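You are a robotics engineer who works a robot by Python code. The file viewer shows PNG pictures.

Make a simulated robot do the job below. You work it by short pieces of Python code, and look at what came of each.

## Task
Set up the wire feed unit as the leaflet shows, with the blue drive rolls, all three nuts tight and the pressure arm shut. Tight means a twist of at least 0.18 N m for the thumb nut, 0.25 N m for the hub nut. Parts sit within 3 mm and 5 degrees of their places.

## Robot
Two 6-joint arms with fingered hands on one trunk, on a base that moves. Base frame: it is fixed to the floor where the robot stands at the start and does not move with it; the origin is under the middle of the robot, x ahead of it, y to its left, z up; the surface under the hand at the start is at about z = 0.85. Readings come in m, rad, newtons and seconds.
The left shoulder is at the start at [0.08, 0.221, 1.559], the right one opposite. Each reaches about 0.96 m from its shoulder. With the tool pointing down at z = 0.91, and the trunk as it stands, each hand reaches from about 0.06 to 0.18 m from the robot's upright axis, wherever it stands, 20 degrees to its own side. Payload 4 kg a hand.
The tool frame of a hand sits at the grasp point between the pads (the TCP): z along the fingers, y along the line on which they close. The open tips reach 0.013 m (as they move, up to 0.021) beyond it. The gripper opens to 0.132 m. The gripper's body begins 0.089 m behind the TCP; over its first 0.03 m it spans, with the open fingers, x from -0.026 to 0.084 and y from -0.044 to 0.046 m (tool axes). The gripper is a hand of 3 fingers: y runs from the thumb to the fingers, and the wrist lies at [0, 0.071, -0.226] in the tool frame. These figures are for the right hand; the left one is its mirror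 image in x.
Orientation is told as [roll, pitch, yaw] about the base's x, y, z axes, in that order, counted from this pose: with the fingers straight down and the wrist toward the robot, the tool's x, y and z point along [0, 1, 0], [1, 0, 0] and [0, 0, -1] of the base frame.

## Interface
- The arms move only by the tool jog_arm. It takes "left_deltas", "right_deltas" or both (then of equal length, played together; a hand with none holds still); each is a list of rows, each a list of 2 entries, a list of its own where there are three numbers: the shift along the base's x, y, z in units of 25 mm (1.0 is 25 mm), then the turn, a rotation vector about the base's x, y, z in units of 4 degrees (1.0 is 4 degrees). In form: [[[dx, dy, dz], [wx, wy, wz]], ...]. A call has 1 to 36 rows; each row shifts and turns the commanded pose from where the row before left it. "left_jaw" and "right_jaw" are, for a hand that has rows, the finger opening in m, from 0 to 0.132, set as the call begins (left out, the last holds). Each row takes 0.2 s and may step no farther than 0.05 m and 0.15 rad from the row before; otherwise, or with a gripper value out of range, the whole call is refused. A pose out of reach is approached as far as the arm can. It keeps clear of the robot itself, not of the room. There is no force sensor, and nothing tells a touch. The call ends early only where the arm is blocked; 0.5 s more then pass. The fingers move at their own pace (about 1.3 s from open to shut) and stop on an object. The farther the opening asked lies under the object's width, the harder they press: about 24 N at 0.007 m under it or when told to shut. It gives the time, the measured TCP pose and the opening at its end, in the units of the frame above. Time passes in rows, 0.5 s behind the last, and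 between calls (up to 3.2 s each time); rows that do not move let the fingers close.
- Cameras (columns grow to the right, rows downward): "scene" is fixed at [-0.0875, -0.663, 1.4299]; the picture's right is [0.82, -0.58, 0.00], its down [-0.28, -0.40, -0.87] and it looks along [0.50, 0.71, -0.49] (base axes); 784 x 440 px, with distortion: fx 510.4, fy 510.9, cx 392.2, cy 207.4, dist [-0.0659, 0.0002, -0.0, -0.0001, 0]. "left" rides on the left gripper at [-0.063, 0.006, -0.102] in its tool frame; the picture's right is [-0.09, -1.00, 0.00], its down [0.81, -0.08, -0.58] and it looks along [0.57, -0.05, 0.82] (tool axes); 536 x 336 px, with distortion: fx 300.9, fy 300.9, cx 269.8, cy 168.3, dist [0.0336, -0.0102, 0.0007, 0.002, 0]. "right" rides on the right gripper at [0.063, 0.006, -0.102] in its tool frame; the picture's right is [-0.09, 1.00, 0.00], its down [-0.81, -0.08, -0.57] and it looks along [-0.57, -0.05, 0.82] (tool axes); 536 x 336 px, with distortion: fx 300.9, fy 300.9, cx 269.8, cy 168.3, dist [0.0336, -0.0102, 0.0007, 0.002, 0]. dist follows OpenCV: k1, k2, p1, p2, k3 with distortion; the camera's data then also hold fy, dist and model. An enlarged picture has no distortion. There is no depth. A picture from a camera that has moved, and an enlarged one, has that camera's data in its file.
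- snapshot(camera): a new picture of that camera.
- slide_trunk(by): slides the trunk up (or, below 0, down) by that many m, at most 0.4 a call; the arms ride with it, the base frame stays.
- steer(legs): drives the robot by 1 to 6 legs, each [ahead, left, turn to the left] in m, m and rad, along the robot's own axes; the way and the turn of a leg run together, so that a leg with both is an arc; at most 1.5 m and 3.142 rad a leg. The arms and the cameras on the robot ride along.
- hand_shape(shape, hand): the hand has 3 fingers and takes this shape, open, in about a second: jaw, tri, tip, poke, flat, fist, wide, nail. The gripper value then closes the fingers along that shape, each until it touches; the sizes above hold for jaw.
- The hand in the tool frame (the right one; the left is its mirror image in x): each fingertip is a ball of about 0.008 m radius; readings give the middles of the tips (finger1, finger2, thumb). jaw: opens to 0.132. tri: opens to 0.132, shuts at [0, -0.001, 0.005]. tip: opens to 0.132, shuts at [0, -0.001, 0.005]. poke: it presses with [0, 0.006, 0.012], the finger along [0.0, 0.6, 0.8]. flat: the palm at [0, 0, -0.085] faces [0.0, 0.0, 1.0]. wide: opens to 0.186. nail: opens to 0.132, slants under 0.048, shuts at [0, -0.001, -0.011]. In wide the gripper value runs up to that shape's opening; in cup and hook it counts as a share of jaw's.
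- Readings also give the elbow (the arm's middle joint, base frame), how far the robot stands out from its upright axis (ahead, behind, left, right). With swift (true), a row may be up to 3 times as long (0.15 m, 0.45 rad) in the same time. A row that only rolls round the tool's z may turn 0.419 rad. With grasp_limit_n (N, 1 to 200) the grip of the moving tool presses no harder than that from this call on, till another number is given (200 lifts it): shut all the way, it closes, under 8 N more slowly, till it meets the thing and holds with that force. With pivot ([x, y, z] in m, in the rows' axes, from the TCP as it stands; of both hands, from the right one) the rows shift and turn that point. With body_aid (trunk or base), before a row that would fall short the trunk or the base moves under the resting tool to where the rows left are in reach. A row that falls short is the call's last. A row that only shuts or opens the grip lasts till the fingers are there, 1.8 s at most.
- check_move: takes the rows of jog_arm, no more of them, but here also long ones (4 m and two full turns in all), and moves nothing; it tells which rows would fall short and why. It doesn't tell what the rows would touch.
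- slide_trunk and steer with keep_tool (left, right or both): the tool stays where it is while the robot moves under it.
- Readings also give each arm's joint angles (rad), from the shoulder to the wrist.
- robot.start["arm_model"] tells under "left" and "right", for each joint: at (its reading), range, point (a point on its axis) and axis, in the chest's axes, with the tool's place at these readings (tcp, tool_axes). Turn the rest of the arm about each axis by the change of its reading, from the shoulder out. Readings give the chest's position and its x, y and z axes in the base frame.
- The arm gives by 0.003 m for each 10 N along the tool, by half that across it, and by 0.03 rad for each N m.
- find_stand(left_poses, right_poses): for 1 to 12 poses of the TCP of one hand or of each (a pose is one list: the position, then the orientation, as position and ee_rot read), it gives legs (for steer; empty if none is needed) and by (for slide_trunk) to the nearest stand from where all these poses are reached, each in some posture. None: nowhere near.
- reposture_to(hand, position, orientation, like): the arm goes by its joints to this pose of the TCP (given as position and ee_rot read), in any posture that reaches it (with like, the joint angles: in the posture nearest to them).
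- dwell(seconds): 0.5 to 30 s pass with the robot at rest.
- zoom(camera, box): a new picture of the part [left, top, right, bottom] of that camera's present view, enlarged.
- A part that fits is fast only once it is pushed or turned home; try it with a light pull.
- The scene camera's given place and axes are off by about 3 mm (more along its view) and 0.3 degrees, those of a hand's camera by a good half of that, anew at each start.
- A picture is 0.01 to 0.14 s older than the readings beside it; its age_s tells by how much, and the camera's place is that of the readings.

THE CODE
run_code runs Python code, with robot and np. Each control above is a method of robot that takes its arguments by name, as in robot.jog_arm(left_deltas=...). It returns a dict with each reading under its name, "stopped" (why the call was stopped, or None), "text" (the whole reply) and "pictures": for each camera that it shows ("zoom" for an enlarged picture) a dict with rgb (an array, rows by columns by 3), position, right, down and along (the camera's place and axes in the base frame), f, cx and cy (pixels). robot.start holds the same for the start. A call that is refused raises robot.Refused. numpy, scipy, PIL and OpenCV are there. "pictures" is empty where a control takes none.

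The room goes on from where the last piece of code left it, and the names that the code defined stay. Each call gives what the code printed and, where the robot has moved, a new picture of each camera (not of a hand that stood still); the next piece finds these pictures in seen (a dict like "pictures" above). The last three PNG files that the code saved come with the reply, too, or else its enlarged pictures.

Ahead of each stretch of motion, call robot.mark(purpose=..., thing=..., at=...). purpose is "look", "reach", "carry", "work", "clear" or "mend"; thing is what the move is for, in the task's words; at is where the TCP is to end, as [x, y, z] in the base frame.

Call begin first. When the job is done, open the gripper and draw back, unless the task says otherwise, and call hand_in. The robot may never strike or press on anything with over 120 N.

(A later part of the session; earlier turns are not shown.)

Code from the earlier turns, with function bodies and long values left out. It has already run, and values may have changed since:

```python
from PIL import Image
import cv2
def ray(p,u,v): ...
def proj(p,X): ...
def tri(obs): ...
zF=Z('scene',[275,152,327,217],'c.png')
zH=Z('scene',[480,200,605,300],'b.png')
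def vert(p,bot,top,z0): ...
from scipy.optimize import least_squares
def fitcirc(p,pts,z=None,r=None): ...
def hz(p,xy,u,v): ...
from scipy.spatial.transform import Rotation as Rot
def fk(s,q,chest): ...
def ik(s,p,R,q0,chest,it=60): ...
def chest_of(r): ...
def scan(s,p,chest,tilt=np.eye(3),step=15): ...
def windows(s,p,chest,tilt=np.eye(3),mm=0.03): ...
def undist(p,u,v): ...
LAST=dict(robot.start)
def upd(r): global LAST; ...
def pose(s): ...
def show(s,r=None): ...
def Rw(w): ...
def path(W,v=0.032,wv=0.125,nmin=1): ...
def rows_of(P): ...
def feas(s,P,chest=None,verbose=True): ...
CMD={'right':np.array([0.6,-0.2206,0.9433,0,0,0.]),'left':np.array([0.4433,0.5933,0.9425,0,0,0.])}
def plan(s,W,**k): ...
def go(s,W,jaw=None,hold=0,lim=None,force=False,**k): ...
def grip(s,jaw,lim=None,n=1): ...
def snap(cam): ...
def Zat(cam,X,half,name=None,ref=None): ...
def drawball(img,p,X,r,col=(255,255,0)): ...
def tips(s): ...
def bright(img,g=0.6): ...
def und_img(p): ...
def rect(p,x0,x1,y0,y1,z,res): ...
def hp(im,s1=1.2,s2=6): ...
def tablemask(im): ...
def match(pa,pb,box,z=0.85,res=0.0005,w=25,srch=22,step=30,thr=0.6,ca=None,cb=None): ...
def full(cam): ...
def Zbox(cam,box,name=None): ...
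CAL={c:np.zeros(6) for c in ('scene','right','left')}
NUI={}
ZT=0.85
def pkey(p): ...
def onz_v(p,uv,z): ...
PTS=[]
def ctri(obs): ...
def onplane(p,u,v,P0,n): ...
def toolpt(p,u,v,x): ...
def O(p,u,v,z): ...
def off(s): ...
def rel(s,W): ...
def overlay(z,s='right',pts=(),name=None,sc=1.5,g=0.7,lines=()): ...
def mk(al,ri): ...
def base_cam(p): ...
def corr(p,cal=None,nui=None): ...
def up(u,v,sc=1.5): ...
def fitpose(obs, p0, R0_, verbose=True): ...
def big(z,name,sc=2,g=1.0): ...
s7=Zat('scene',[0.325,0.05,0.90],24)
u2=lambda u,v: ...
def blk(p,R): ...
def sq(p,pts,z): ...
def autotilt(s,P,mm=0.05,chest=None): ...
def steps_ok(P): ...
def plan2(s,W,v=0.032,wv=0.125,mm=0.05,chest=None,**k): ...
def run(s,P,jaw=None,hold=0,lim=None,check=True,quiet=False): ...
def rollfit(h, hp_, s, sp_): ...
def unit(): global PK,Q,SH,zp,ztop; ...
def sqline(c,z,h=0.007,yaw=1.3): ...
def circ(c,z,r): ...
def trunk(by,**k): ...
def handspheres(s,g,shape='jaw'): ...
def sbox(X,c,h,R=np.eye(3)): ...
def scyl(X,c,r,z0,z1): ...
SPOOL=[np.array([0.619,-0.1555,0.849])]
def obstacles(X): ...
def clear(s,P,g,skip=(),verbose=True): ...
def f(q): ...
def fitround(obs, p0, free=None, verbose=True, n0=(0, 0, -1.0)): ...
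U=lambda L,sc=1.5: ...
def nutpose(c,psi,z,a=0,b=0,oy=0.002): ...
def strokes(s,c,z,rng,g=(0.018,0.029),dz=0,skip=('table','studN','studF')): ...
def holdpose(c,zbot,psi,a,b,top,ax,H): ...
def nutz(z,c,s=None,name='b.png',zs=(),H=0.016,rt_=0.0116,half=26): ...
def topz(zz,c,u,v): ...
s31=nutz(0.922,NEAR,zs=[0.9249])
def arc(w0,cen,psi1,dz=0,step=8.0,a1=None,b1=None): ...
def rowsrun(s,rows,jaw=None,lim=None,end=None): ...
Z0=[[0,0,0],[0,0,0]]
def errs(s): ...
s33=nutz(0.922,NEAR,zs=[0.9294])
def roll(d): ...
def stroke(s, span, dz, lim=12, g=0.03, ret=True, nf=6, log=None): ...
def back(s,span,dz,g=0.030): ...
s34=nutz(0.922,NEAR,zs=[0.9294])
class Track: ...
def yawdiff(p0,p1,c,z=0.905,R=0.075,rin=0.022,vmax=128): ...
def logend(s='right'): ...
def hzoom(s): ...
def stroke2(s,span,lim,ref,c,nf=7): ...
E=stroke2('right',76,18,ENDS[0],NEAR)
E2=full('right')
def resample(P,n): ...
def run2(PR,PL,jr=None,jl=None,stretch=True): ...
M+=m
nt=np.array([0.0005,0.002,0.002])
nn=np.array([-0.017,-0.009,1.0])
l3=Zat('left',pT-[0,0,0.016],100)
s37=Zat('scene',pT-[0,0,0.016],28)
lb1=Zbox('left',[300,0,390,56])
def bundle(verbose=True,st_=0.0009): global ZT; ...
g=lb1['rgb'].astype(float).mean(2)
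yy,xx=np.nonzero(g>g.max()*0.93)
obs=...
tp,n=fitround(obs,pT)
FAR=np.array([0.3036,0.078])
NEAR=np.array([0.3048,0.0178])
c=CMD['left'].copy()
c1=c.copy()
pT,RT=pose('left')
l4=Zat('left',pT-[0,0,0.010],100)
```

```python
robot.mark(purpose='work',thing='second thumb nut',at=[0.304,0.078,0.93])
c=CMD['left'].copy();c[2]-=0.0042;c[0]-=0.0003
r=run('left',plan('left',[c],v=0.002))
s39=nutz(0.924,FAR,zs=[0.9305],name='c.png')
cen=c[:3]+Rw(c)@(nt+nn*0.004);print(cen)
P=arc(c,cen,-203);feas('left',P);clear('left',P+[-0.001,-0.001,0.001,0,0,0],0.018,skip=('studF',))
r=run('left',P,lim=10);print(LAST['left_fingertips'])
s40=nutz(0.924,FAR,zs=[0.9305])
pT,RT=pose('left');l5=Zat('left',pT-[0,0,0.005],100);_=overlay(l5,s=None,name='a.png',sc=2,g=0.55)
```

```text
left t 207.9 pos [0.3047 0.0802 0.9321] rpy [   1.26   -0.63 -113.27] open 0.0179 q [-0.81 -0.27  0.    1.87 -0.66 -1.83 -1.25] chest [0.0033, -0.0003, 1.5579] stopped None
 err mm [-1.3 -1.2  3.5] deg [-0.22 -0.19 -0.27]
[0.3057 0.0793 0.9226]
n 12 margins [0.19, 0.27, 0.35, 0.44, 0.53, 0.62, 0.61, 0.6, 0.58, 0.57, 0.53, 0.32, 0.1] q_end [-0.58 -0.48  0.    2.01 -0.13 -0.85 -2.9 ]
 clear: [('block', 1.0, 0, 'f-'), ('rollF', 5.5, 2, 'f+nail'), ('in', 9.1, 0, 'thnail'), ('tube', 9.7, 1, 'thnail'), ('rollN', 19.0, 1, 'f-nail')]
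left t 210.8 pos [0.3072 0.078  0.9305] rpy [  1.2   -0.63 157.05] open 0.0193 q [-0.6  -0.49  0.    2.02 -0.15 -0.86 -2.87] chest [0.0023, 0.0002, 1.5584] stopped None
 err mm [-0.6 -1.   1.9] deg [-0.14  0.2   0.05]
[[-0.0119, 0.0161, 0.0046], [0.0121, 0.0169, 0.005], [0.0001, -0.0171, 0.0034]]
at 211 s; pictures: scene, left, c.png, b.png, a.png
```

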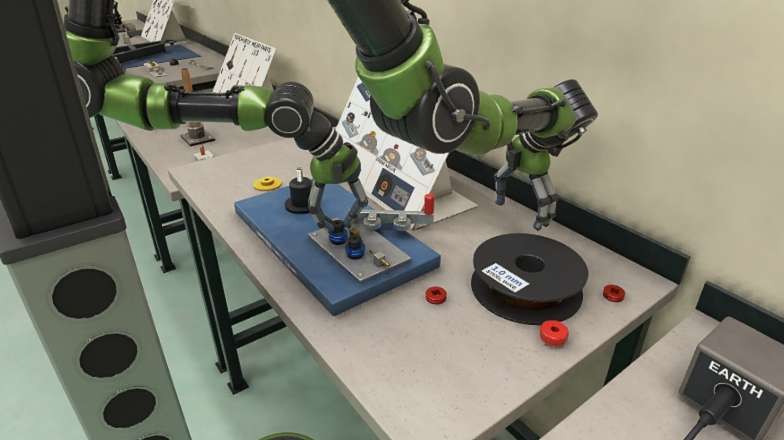

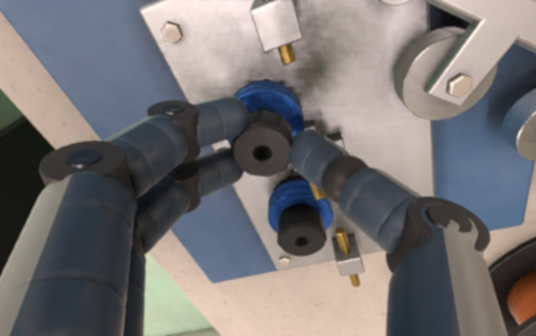

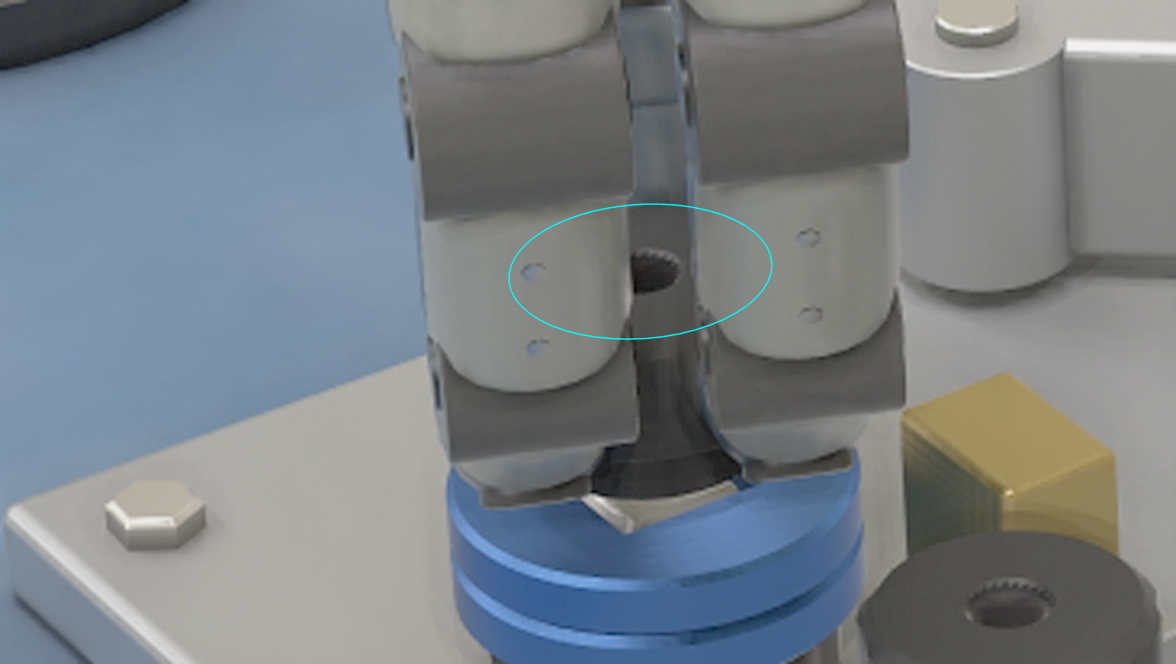

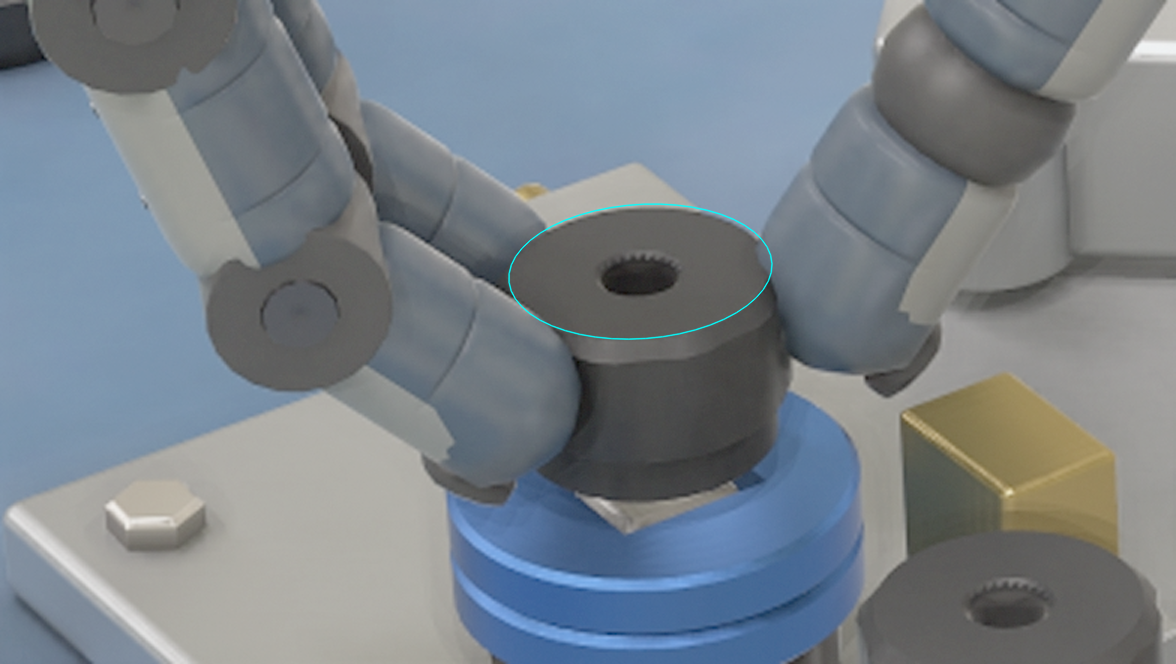

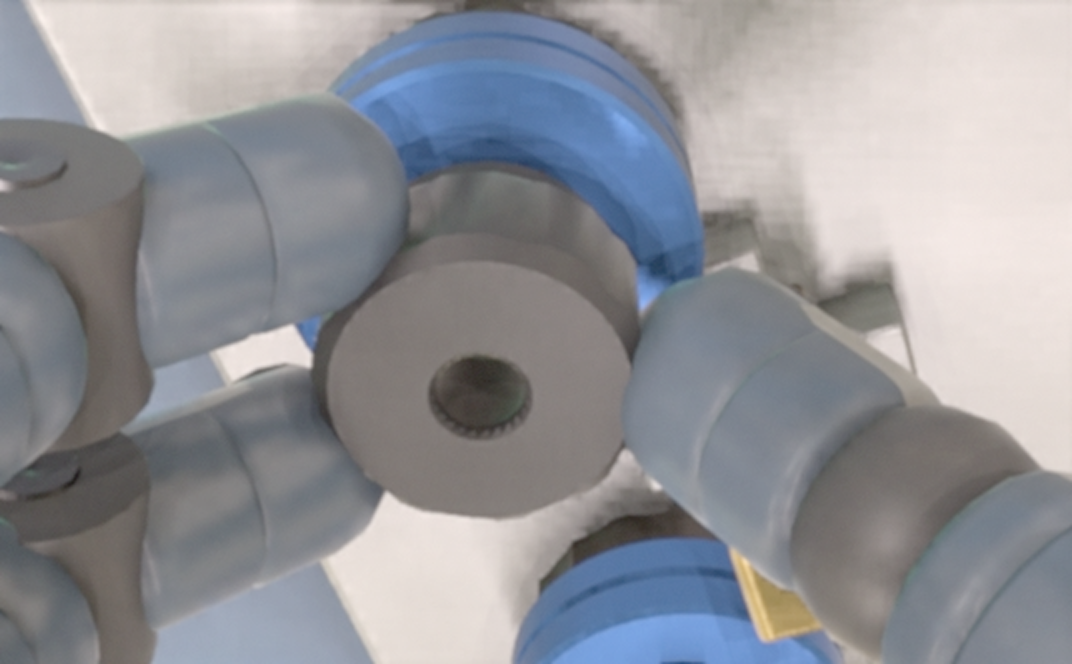

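```python
CEN=np.array([0.3053,0.0792]);c=CMD['left'].copy()
P=np.array([nutpose(CEN,c[3]+(-116-c[3])*t,c[2]+(0.9298-c[2])*min(1,3*t),c[4]*(1-t),c[5]*(1-t),oy=0.002*(1-t)) for t in np.linspace(0,1,12)]);P[0]=c
print(steps_ok(P));clear('left',P+[-0.0016,-0.0012,0.0003,0,0,0],0.030,skip=('studF',))
tr=Track(FAR,s40,*up(639,275),zc=0.924);zprev=tr()[0];print(zprev)
r=rowsrun('left',[Z0]+rows_of(P),jaw=0.030,end=P[-1]);print(errs('left'))
pT,RT=pose('left');l6=Zat('left',pT-[0,0,0.005],100);_=overlay(l6,s=None,name='c.png',sc=2,g=0.55)
res=[]
def lg(): res.append(tr())
for i in range(8):
    o_=stroke('left',86,-0.00024,log=lg);zz,q_=res[-1]
    print(i,o_,LAST['time_s'],zz,q_,round((zprev-zz)*1000,2))
    if zprev-zz<0.00008: break
    zprev=zz
_=overlay(tr.last,s=None,name='b.png',sc=1.5,g=0.55,lines=[circ(FAR,0.9265,0.0116)])
pT,RT=pose('left');l6=Zat('left',pT-[0,0,0.005],100);_=overlay(l6,s=None,name='a.png',sc=2,g=0.55);print(CMD['left'])
```

```text
True
 clear: [('block', 2.9, 0, 'th'), ('rollF', 7.4, 0, 'th'), ('in', 7.7, 11, 'thnail'), ('tube', 9.5, 10, 'thnail'), ('rollN', 12.7, 11, 'f-nail')]
0.93003
(array([-1.5, -0.6,  1. ]), array([-0.03,  0.2 ,  0.09]))
0 [(array([ 0. , -1.8,  0.2]), array([0.13, 0.01, 0.31])), 0.0187] 220.4 0.92982 0.98 0.21
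1 [(array([-0.3, -2. ,  0.2]), array([ 0.18, -0.01,  0.02])), 0.017] 225.8 0.92954 0.98 0.28
2 [(array([ 0.2, -2.1,  0.3]), array([ 0.16, -0.06, -0.21])), 0.0173] 231.4 0.92933 0.99 0.21
3 [(array([-1.2, -1.9,  1. ]), array([-0.06,  0.15,  0.02])), 0.0186] 236.7 0.9291 0.98 0.23
4 [(array([-1.1, -1.5,  1.1]), array([ 0.12, -0.17,  0.02])), 0.0183] 241.9 0.92886 0.99 0.24
5 [(array([-0.7, -1.1,  1.7]), array([0.02, 0.05, 0.02])), 0.0159] 247.2 0.92865 0.98 0.21
6 [(array([-1.1, -0.8,  0.5]), array([ 0.05, -0.02, -0.21])), 0.0161] 252.5 0.92837 0.98 0.28
7 [(array([-1. , -1.4, -0.3]), array([ 0.19, -0.14, -0.09])), 0.0177] 258.0 0.92814 0.99 0.23
[   0.3053    0.0792    0.9279 -116.       -0.        0.    ]
at 258 s; pictures: scene, left, c.png, b.png, a.png
```

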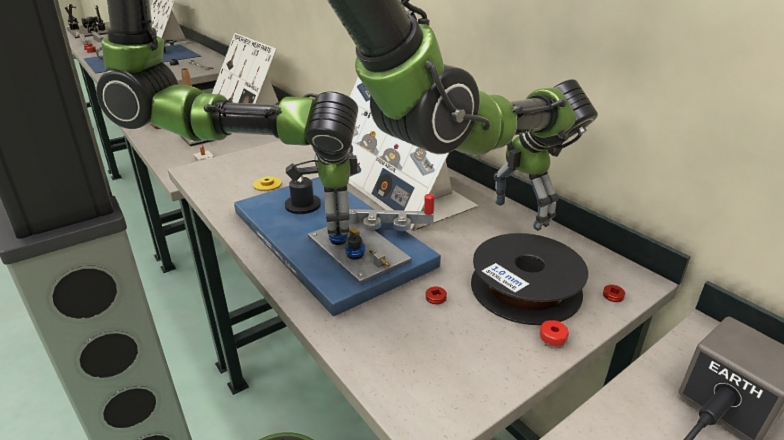

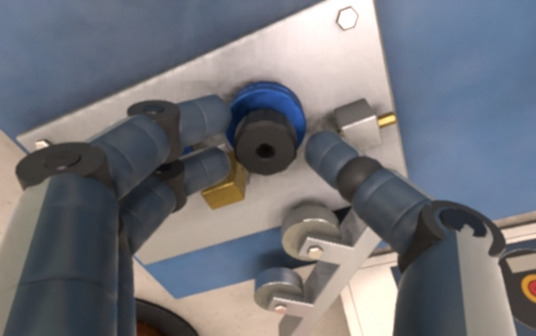

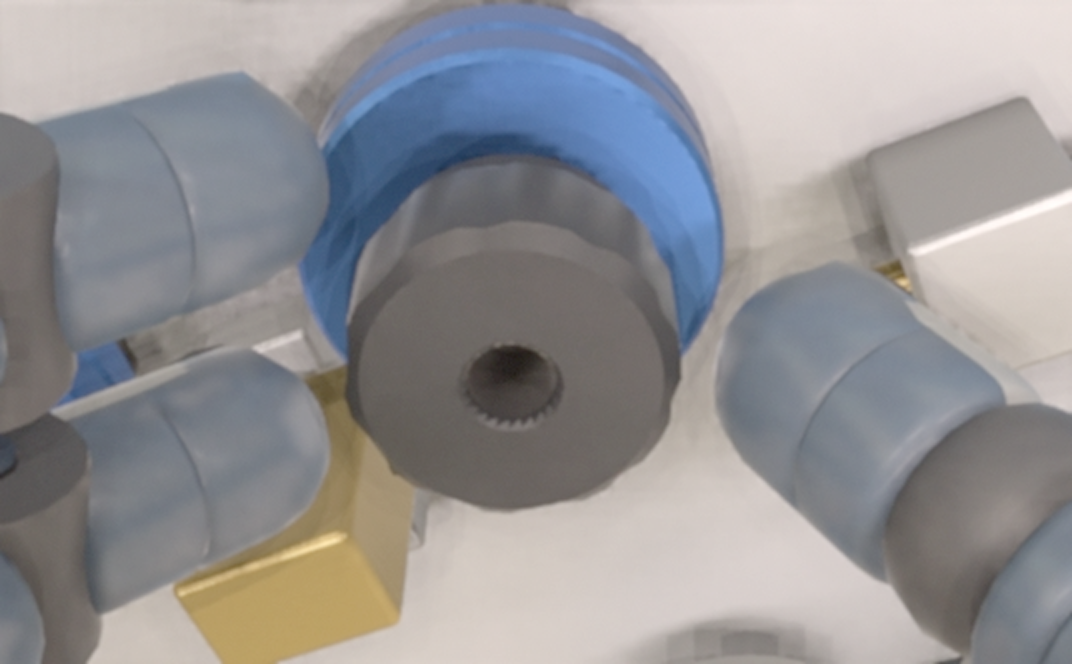

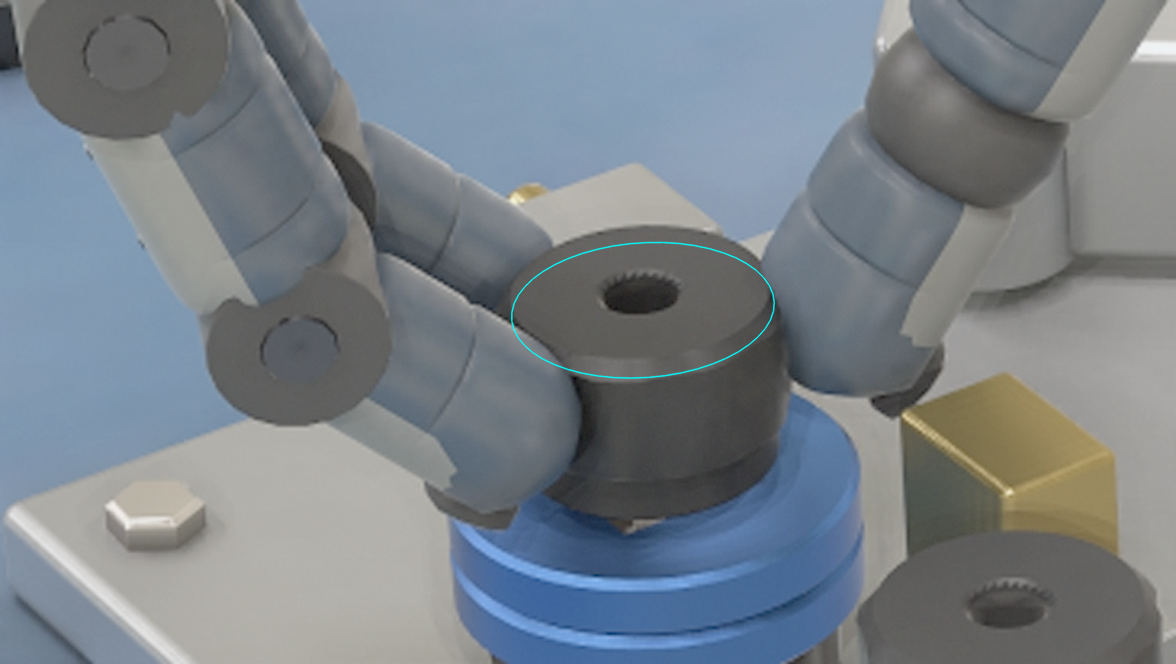

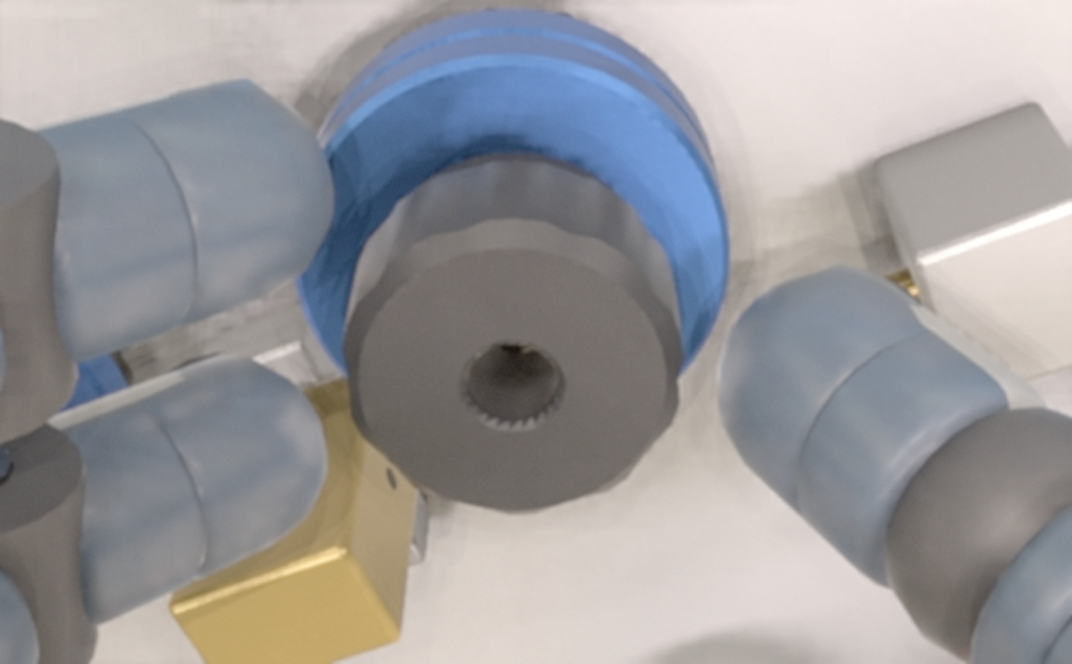

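```python
ENDS=[]
for i in range(10):
    span=CMD['left'][3]+201.5
    o_=stroke('left',span,0,lim=14 if i<5 else 18,ret=False);ENDS.append(full('left'));zz,q_=tr()
    yd=yawdiff(ENDS[0],ENDS[-1],FAR)
    print(i,o_,LAST['time_s'],zz,q_,round((zprev-zz)*1000,2),'yaw lag',yd)
    if i>0 and (yd[0]>0.45 or zprev-zz<0.00006): zprev=zz;break
    zprev=zz
    back('left',83.5,-0.00021)
_=overlay(tr.last,s=None,name='b.png',sc=1.5,g=0.55,lines=[circ(FAR,0.9263,0.0116)]);print(CMD['left'])
```

```text
0 [(array([-2.9, -0.9,  0.6]), array([ 0.07,  0.03, -0.25])), 0.0181] 260.5 0.92791 0.97 0.23 yaw lag (0.0, 1.0)
1 [(array([-1.9, -1.4,  1.7]), array([-0.04,  0.2 ,  0.15])), 0.0176] 265.6 0.92772 0.99 0.19 yaw lag (0.1, 0.99)
2 [(array([-1.7, -2. ,  1.8]), array([ 0.11, -0.04, -0.08])), 0.017] 270.9 0.92746 0.98 0.26 yaw lag (0.189, 0.96)
3 [(array([-1.3, -2.6,  1.6]), array([-0.02,  0.26, -0.13])), 0.0188] 275.9 0.92726 0.97 0.2 yaw lag (-0.023, 0.98)
4 [(array([-1.6, -2.1, -0. ]), array([-0.  ,  0.31, -0.02])), 0.0166] 281.1 0.92705 0.99 0.21 yaw lag (0.115, 0.95)
5 [(array([-1.3, -2.2,  1.1]), array([ 0.14, -0.12, -0.13])), 0.0169] 286.7 0.92678 0.98 0.27 yaw lag (0.173, 0.93)
6 [(array([-2.7, -0.9,  0.3]), array([0.06, 0.16, 0.15])), 0.0183] 291.7 0.9266 0.97 0.18 yaw lag (0.12, 0.96)
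7 [(array([-0.6, -2. ,  0.9]), array([0.15, 0.06, 0.09])), 0.0179] 297.2 0.92637 0.99 0.23 yaw lag (0.215, 0.96)
8 [(array([-2.8, -3.6,  0.8]), array([-0.17,  0.19,  0.21])), 0.0183] 302.3 0.92629 0.98 0.08 yaw lag (-0.186, 0.91)
9 [(array([-3.4, -4.1,  1.6]), array([-0.09, -0.09,  0.78])), 0.0189] 307.4 0.92625 0.98 0.04 yaw lag (-0.319, 0.8)
[   0.3053    0.0792    0.926  -201.5      -0.        0.    ]
at 307 s; pictures: scene, left, b.png
```

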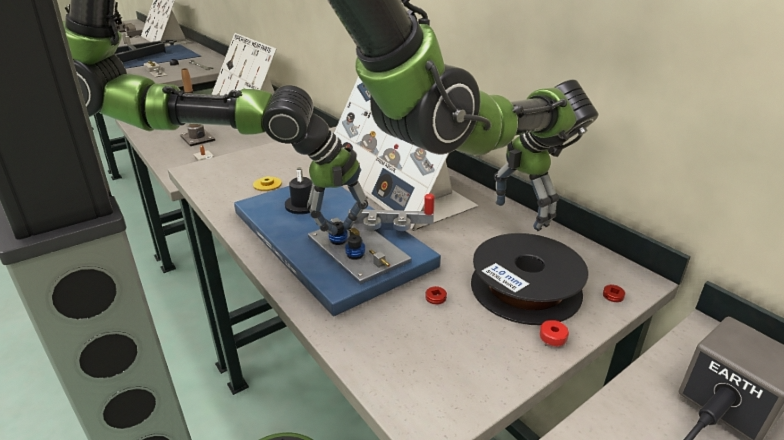

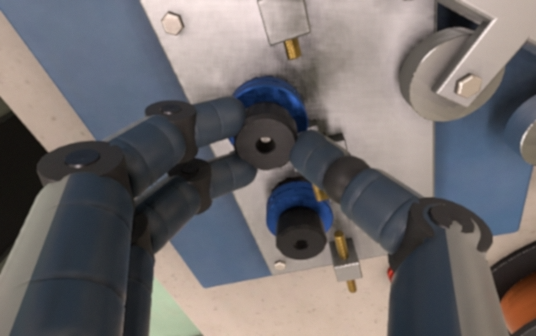

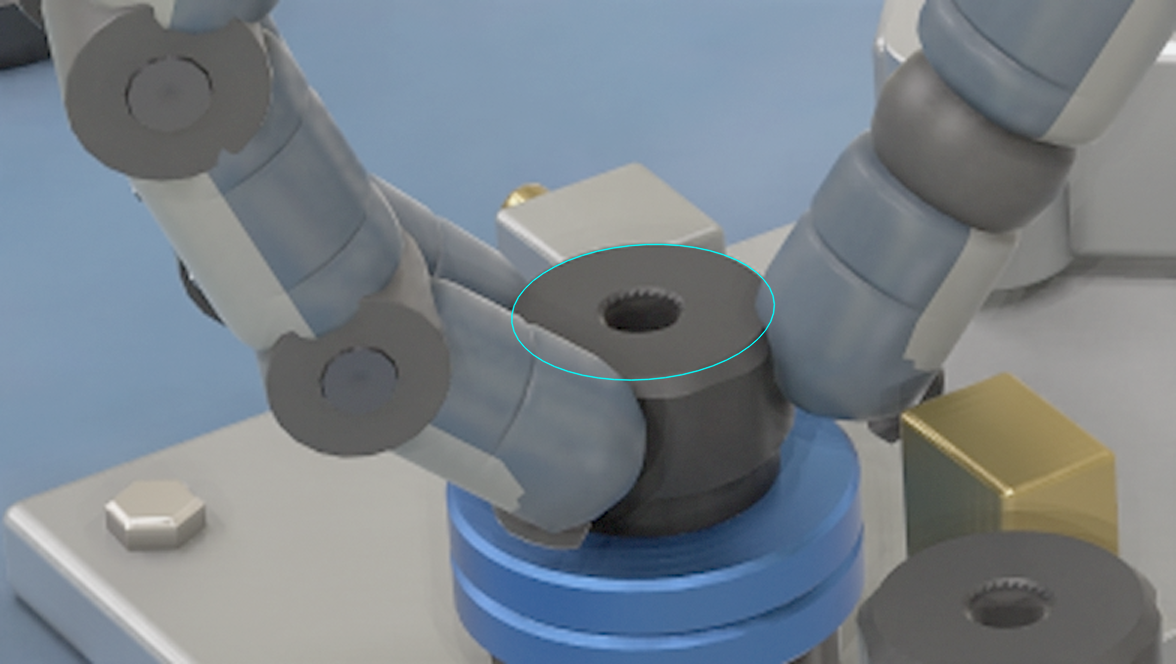

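```python
def march(c,uv):
    d=c['along']+np.outer((uv[:,0]-c['cx'])/c['f'],c['right'])+np.outer((uv[:,1]-c['cy'])/c['f'],c['down']);d/=np.linalg.norm(d,axis=1)[:,None]
    t=np.full(len(uv),0.05)
    for k in range(80):
        X=c['position']+d*t[:,None];ob=obstacles(X)
        ob['nutN']=scyl(X,NEAR,0.0125,0.9,0.926)
        t+=np.min([v-0.0008 for v in ob.values()],0)
    return c['position']+d*t[:,None]
def handmask(p,s,g,grow=0.006):
    S,_=handspheres(s,g);c=corr(p);tp,tR=p['tool'][s];m=np.full(p['rgb'].shape[:2],255,np.uint8)
    for x,y,z,r_ in list(S)+[(0,0,0.008,0.016)]:
        X=tp+tR@[x,y,z];a=(X-c['position'])@c['along']
        if a>0.02 and z>-0.09:
            u=proj(c,X);cv2.circle(m,(int(u[0]),int(u[1])),int(c['f']*(r_+grow)/a*1.15),0,-1)
    m[:8]=0;m[-8:]=0;m[:,:12]=0;m[:,-12:]=0;return m
def twist(p0,p1,s,g=0.03):
    a=cv2.cvtColor(p0['rgb'],cv2.COLOR_RGB2GRAY);b=cv2.cvtColor(p1['rgb'],cv2.COLOR_RGB2GRAY)
    m=handmask(p0,s,g);f0=cv2.goodFeaturesToTrack(cv2.GaussianBlur(a,(0,0),1),200,0.01,7,mask=m,blockSize=5)
    f1,ok,_=cv2.calcOpticalFlowPyrLK(a,b,f0,None,winSize=(13,13),maxLevel=3);fb,ok2,_=cv2.calcOpticalFlowPyrLK(b,a,f1,None,winSize=(13,13),maxLevel=3)
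    k=(ok[:,0]&ok2[:,0]).astype(bool)&(np.linalg.norm(fb-f0,axis=2)[:,0]<0.3);f0=f0[k,0];f1=f1[k,0]
    c=corr(p0);X=march(c,f0);k=np.linalg.norm(X-c['position'],axis=1)<0.45;X=X[k];f1=f1[k];tp=p0['tool'][s][0]
    def f(x):
        R=Rot.from_rotvec(x[3:]).as_matrix();return (proj(c,(X-tp-x[:3])@R+tp)-f1).ravel()
    s_=least_squares(f,np.zeros(6),loss='cauchy',f_scale=0.15,x_scale=[1e-3]*3+[0.01]*3)
    return 'shift',(s_.x[:3]*1000).round(1),'turn',np.degrees(s_.x[3:]).round(2),len(X),'med res',float(np.median(np.abs(s_.fun)).round(2))
qa=np.array(LAST['left_joint angles']);EL=ENDS[-1]
rowsrun('left',[Z0],jaw=0.030);EU=full('left');print(errs('left'),np.array(LAST['left_joint angles'])-qa)
print('nut 2 spring back',twist(EU,EL,'left'))
print('nut 1 spring back',twist(E2,E,'right'))
for e in ENDS: print(twist(EU,e,'left'))
s41=nutz(0.926,(NEAR+FAR)/2,half=30)
```

```text
(array([-1.7, -1. ,  1.3]), array([ 0.19, -0.14,  0.27])) [ 0.007 -0.004  0.     0.002  0.008  0.004 -0.019]
nut 2 spring back ('shift', array([-0.2, -3.6,  0.7]), 'turn', array([-0.25, -0.  ,  0.28]), 56, 'med res', 0.32)
nut 1 spring back ('shift', array([ 0.2,  1. , -0.8]), 'turn', array([0.12, 0.03, 0.59]), 54, 'med res', 0.21)
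('shift', array([ 0.4, -1.1,  1.8]), 'turn', array([-0.23,  0.01, -0.47]), 66, 'med res', 0.26)
('shift', array([ 0.6, -1. ,  1.9]), 'turn', array([-0.25,  0.22, -0.27]), 74, 'med res', 0.22)
('shift', array([ 0.7, -0.4,  1.7]), 'turn', array([-0.1 , -0.01, -0.23]), 73, 'med res', 0.27)
('shift', array([ 0.1, -0.9,  1.8]), 'turn', array([-0.13,  0.33, -0.2 ]), 32, 'med res', 0.42)
('shift', array([ 0.8, -0.7,  1.1]), 'turn', array([-0.12,  0.41, -0.35]), 62, 'med res', 0.36)
('shift', array([ 1. , -0.5,  0.8]), 'turn', array([ 0.08,  0.09, -0.4 ]), 59, 'med res', 0.41)
('shift', array([ 0. , -1. ,  1.1]), 'turn', array([-0.03,  0.4 , -0.16]), 59, 'med res', 0.31)
('shift', array([ 1. , -0.8,  1. ]), 'turn', array([-0.1 ,  0.25, -0.2 ]), 40, 'med res', 0.41)
('shift', array([-0.3, -2.2,  1. ]), 'turn', array([-0.2 ,  0.4 , -0.03]), 57, 'med res', 0.26)
('shift', array([-0.2, -3.6,  0.7]), 'turn', array([-0.25, -0.  ,  0.28]), 56, 'med res', 0.32)
at 309 s; pictures: scene, left, b.png
```

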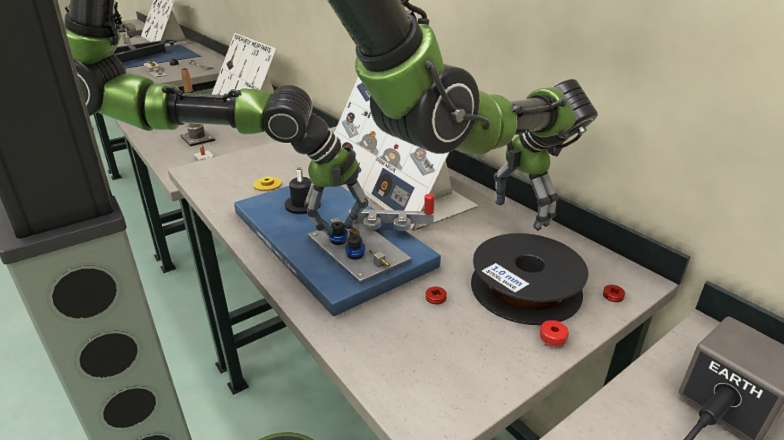

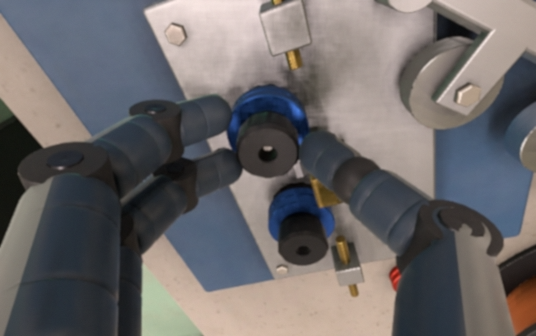

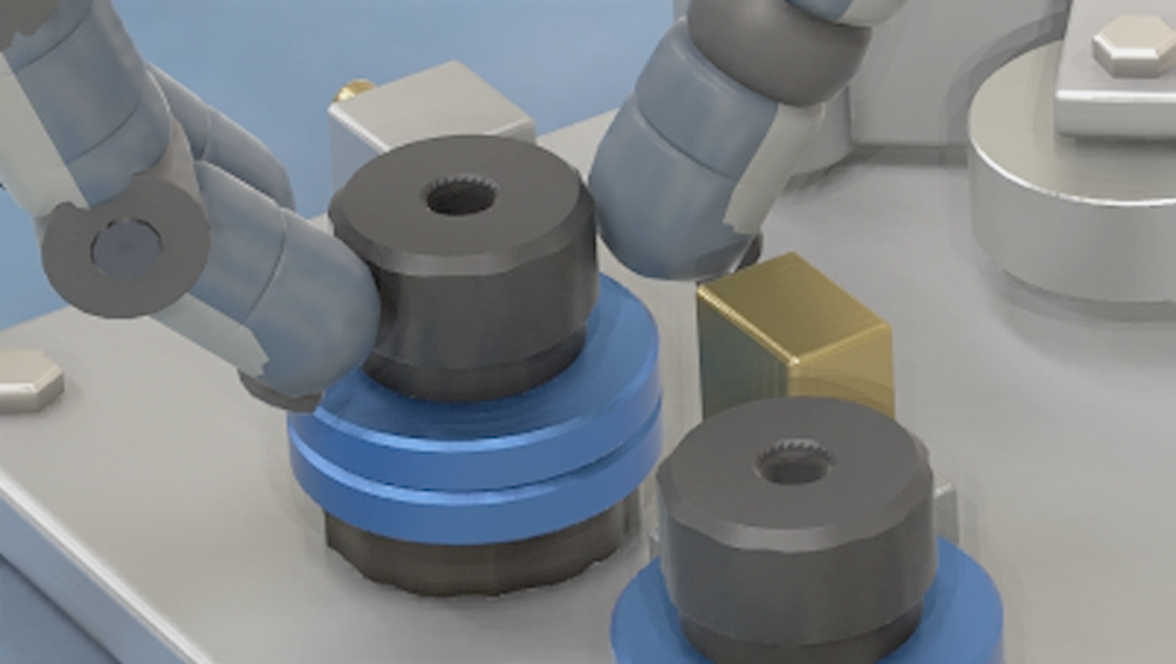

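```python
tn=Track(NEAR,s41,*up(794,461));print('near',topz(s41,NEAR,794,461),'far',topz(s41,FAR,461,195.5))
print('stud tops',hz(corr(s7),NEAR,*up(623,370)),hz(corr(s7),FAR,*up(258,74)))
sS=Zat('scene',[0.60,-0.16,0.895],70,'a.png')
sLf=Zbox('scene',[368,165,418,213]);big(sLf,'b.png',1.5)
hS=full('right');Image.fromarray(hS['rgb']).save('c.png')
```

```text
near [0.3047 0.0178 0.9267] far [0.3036 0.078  0.9263]
stud tops [0.3047 0.0178 0.9199] [0.3036 0.078  0.9198]
at 309 s; pictures: a.png, b.png, c.png
```

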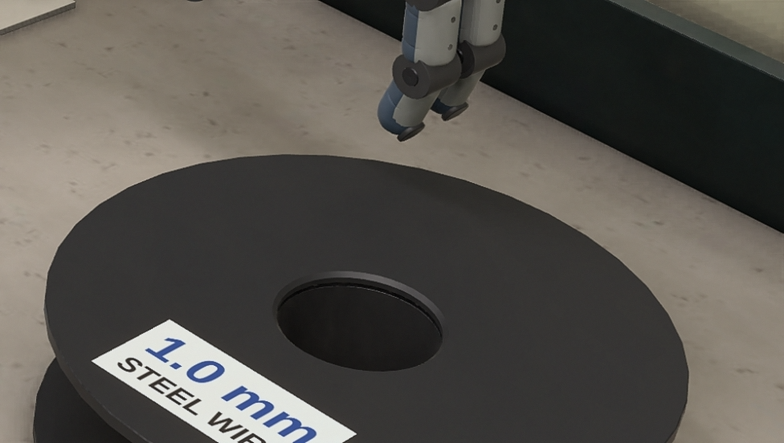

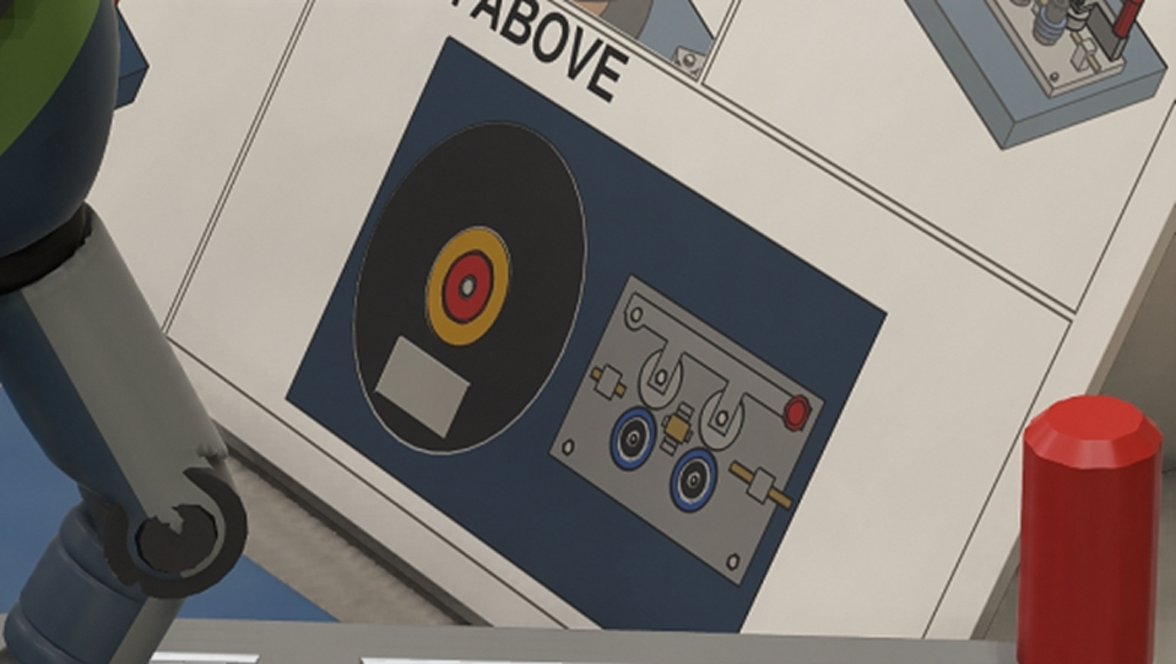

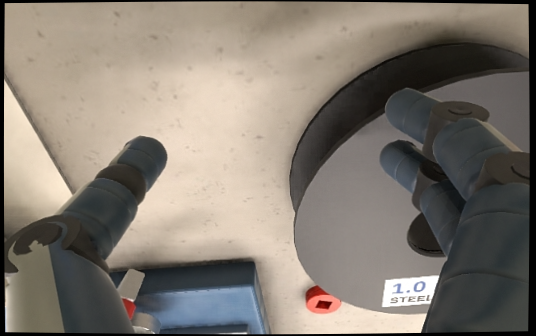

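```python
tn=Track(NEAR,s34,*up(619,248));tn.v+=18;z_now=tn();zz=tn.last
def holez(img,tmpl_src,u,v,c,dv=0):
    t=Track(c,tmpl_src,u,v);g=cv2.cvtColor(img['rgb'],cv2.COLOR_RGB2GRAY).astype(np.float32)
    cc=cv2.matchTemplate(g,t.t,cv2.TM_CCOEFF_NORMED);x0,y0=int(u-t.w[0])-12,int(v-t.w[1])-25
    sub=cc[y0:y0+65,x0:x0+25];y,x=np.unravel_index(sub.argmax(),sub.shape);y+=y0;x+=x0
    dy=0.5*(cc[y-1,x]-cc[y+1,x])/(cc[y-1,x]-2*cc[y,x]+cc[y+1,x])
    return round(float(hz(corr(img),c,x+t.w[0],y+dy+t.w[1])[2]),5),round(float(cc[y,x]),2)
print('near: start',holez(s31,s34,*up(619,248),NEAR),'after 1',holez(s33,s34,*up(619,248),NEAR),'after 3',holez(s34,s34,*up(619,248),NEAR),'now',holez(zz,s34,*up(619,248),NEAR))
fn=Zat('scene',np.r_[FAR,0.924],26)
print('far: after 1',holez(s40,s40,*up(639,275),FAR),'now',holez(fn,s40,*up(639,275),FAR))
Image.fromarray(np.hstack([cv2.resize(bright(z_['rgb'],0.5)[90:443,260:580],None,fx=2,fy=2,interpolation=cv2.INTER_CUBIC) for z_ in (zz,fn)])).save('a.png')
```

```text
near: start (0.93062, 0.98) after 1 (0.93041, 0.97) after 3 (0.93, 0.99) now (0.9266, 0.95)
far: after 1 (0.93003, 1.0) now (0.92624, 0.98)
at 309 s; pictures: a.png
```

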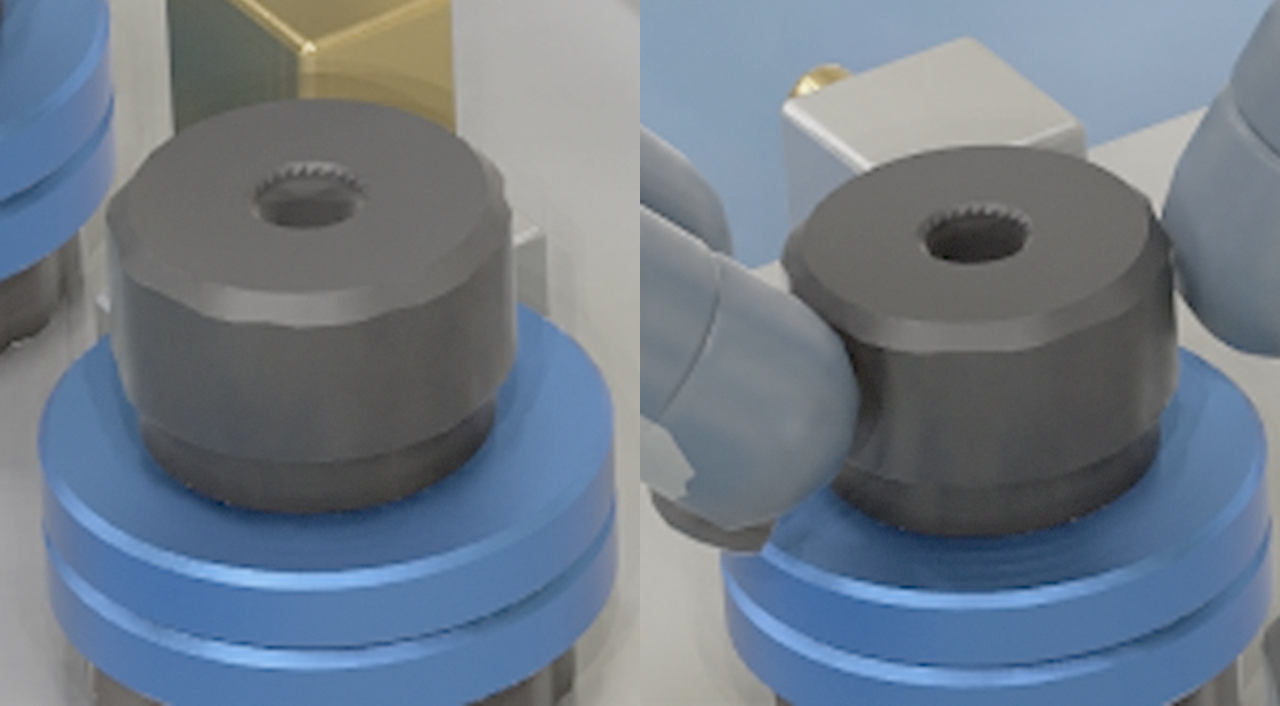

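```python
sp=fitcirc(corr(zH),[(146,240),(200,335),(300,385),(420,401),(530,386),(595,340),(609,295)],z=ZT)[0];print('spool foot',sp)
rimS=[(45,300),(80,222),(170,171),(290,154),(420,170),(560,225),(660,305),(689,375)]
for z in (0.903,0.905,0.907): print(z,fitcirc(corr(sS),rimS,z=z),fitcirc(corr(sS),[(273,308),(300,280),(345,270),(410,284),(445,325),(420,365),(380,371),(310,355)],z=z))
print('hand cam rim',[(z,fitcirc(corr(hS),[(296,230),(305,183),(330,145),(370,113),(440,84),(510,71),(310,272)],z=z)[0]) for z in (0.903,0.905,0.907)])
la,lb_,lc_=[O(sS,*q,0.905) for q in [(170,319),(355,436),(91,361)]];d=la-lb_;print('label yaw',np.degrees(np.arctan2(d[1],d[0]))-90,(lb_+lc_)/2)
sWs=Zat('scene',[0.316,0.464,0.857],22);big(sWs,'a.png',1.5)
sHb=Zat('scene',[0.318,0.262,0.925],45);big(sHb,'b.png',1.5,0.6)
sSp=Zat('scene',[0.58,-0.20,0.875],55);big(sSp,'c.png',1.2,0.6)
```

```text
spool foot [ 0.6191 -0.1553  0.1002]
0.903 (array([ 0.5324, -0.2009,  0.0998]), np.float64(0.0014994087580567084)) (array([ 0.534 , -0.2006,  0.0276]), np.float64(0.0011353505487524222))
0.905 (array([ 0.5301, -0.2027,  0.0995]), np.float64(0.0014937230796579215)) (array([ 0.5316, -0.2023,  0.0275]), np.float64(0.0011310453598688992))
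0.907 (array([ 0.5277, -0.2045,  0.0991]), np.float64(0.00148803740178656)) (array([ 0.5292, -0.2041,  0.0273]), np.float64(0.0011267401709391112))
hand cam rim [(0.903, array([ 0.5362, -0.1967,  0.0946])), (0.905, array([ 0.5384, -0.1953,  0.0932])), (0.907, array([ 0.5405, -0.1939,  0.0918]))]
label yaw 1.4926834718615538 [ 0.4649 -0.2054  0.905 ]
at 309 s; pictures: a.png, b.png, c.png
```

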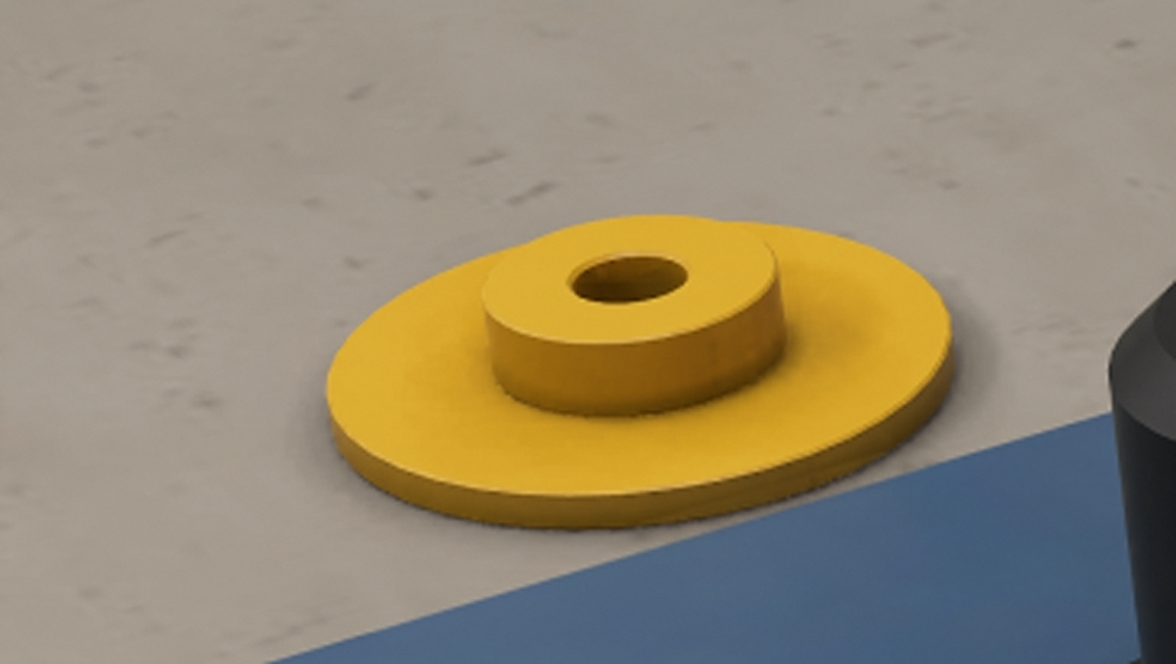

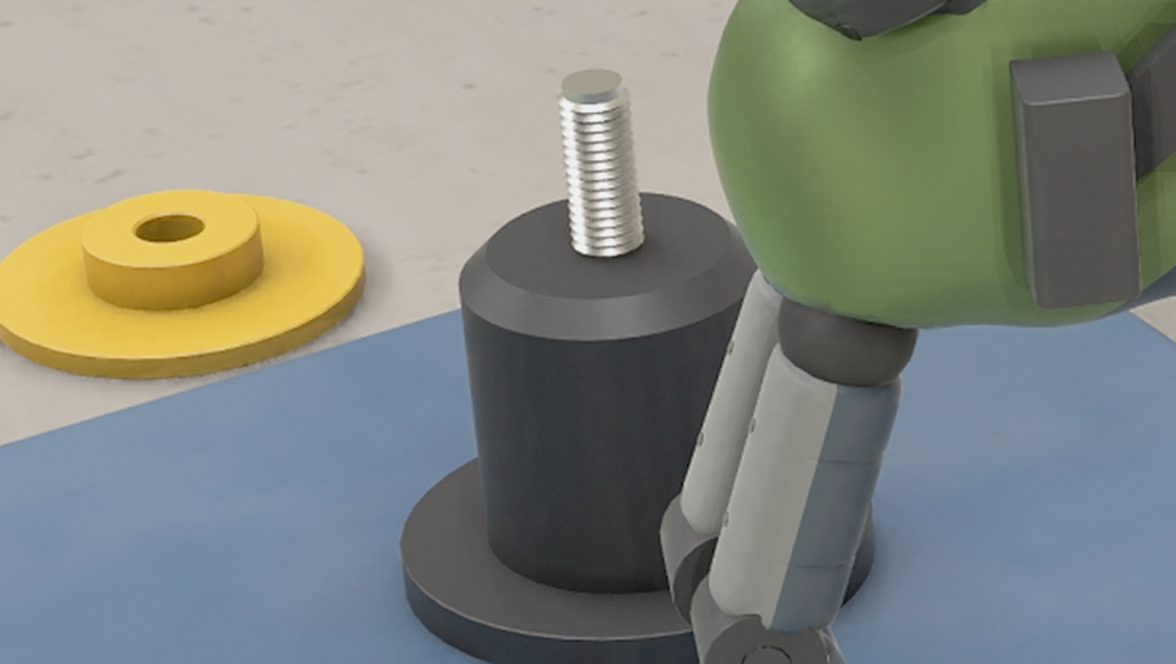

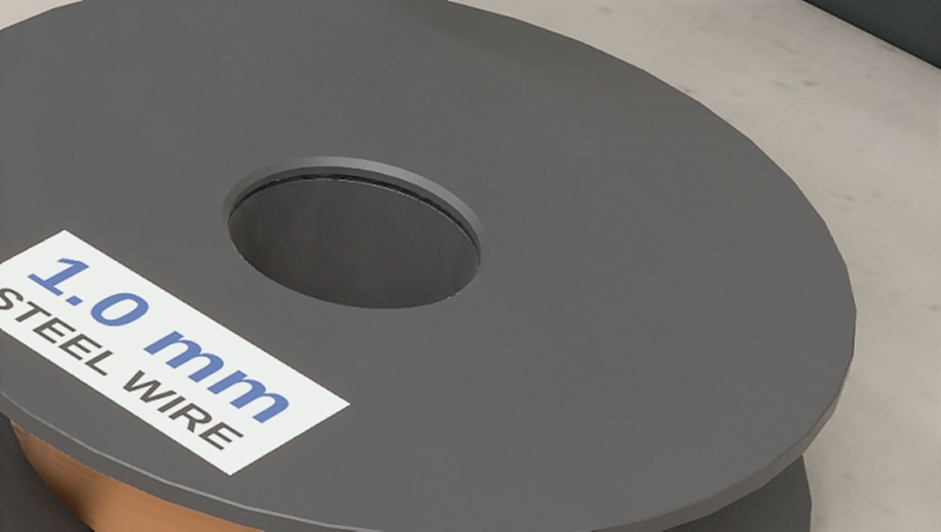

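```python
d=O(zH,248,157,0.905)-O(zH,327,264,0.905)+O(zH,191,183,0.905)-O(zH,248,157,0.905);print('label yaw at start',np.degrees(np.arctan2(d[1],d[0]))-90)
SPOOL[0]=np.array([0.5305,-0.2025,0.85])
wb=fitcirc(corr(sWs),U([(335,425),(400,492),(500,522),(592,529),(720,513),(850,462),(940,385)]),z=ZT)[0];print('washer foot',wb)
F=O(sWs,*up(592,529),ZT);z1=hz(corr(sWs),F,*up(589,496))[2];print('disc top',z1)
B=O(sWs,*up(622,416),z1);z2=hz(corr(sWs),B,*up(616,343))[2];print('boss top',z2,fitcirc(corr(sWs),U([(482,293),(530,333),(616,343),(700,328),(765,290),(778,262),(730,222),(655,214),(560,232)]),z=z2),fitcirc(corr(sWs),U([(570,284),(630,252),(689,273),(630,303)]),z=z2))
hb=fitcirc(corr(zF),[(280,372),(320,410),(390,422),(470,411),(520,380)],z=0.882)[0];print('hub flange',hb)
F=O(sHb,*up(600,640),0.888);print('flange top',vert(corr(zF),(390,422),(389,403),0.882))
print('hub foot',fitcirc(corr(sHb),U([(490,545),(530,578),(610,593),(660,589)]),z=0.888))
print('stud top',hz(corr(sHb),hb,*up(592,83)),'hub top',hz(corr(sHb),hb,*up(608,243)))
print('hub top face',fitcirc(corr(sHb),U([(484,254),(520,287),(600,298),(680,284),(730,240),(690,202),(560,202)]),z=0.9415),'shoulder',fitcirc(corr(sHb),U([(459,285),(500,325),(600,340),(700,325)]),z=0.9355))
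```

```text
label yaw at start 1.188785755462348
washer foot [0.3149 0.4636 0.0348]
disc top 0.8541801943709983
boss top 0.8635964363243448 (array([0.3163, 0.4654, 0.017 ]), np.float64(0.00034820713710403614)) (array([0.3162, 0.4657, 0.0069]), np.float64(5.677572614422744e-05))
hub flange [0.3187 0.2612 0.041 ]
flange top (array([0.2953, 0.2277, 0.882 ]), array([0.2956, 0.2276, 0.8889]))
hub foot (array([0.3185, 0.2635, 0.0253]), np.float64(0.00014283489029660867))
stud top [0.3175 0.2617 0.9712] hub top [0.3175 0.2617 0.9418]
hub top face (array([0.3174, 0.2616, 0.0199]), np.float64(0.0005315924268148656)) shoulder (array([0.3205, 0.2641, 0.0269]), np.float64(0.00012051212995032798))
at 309 s; pictures: none, as the robot has not moved
```

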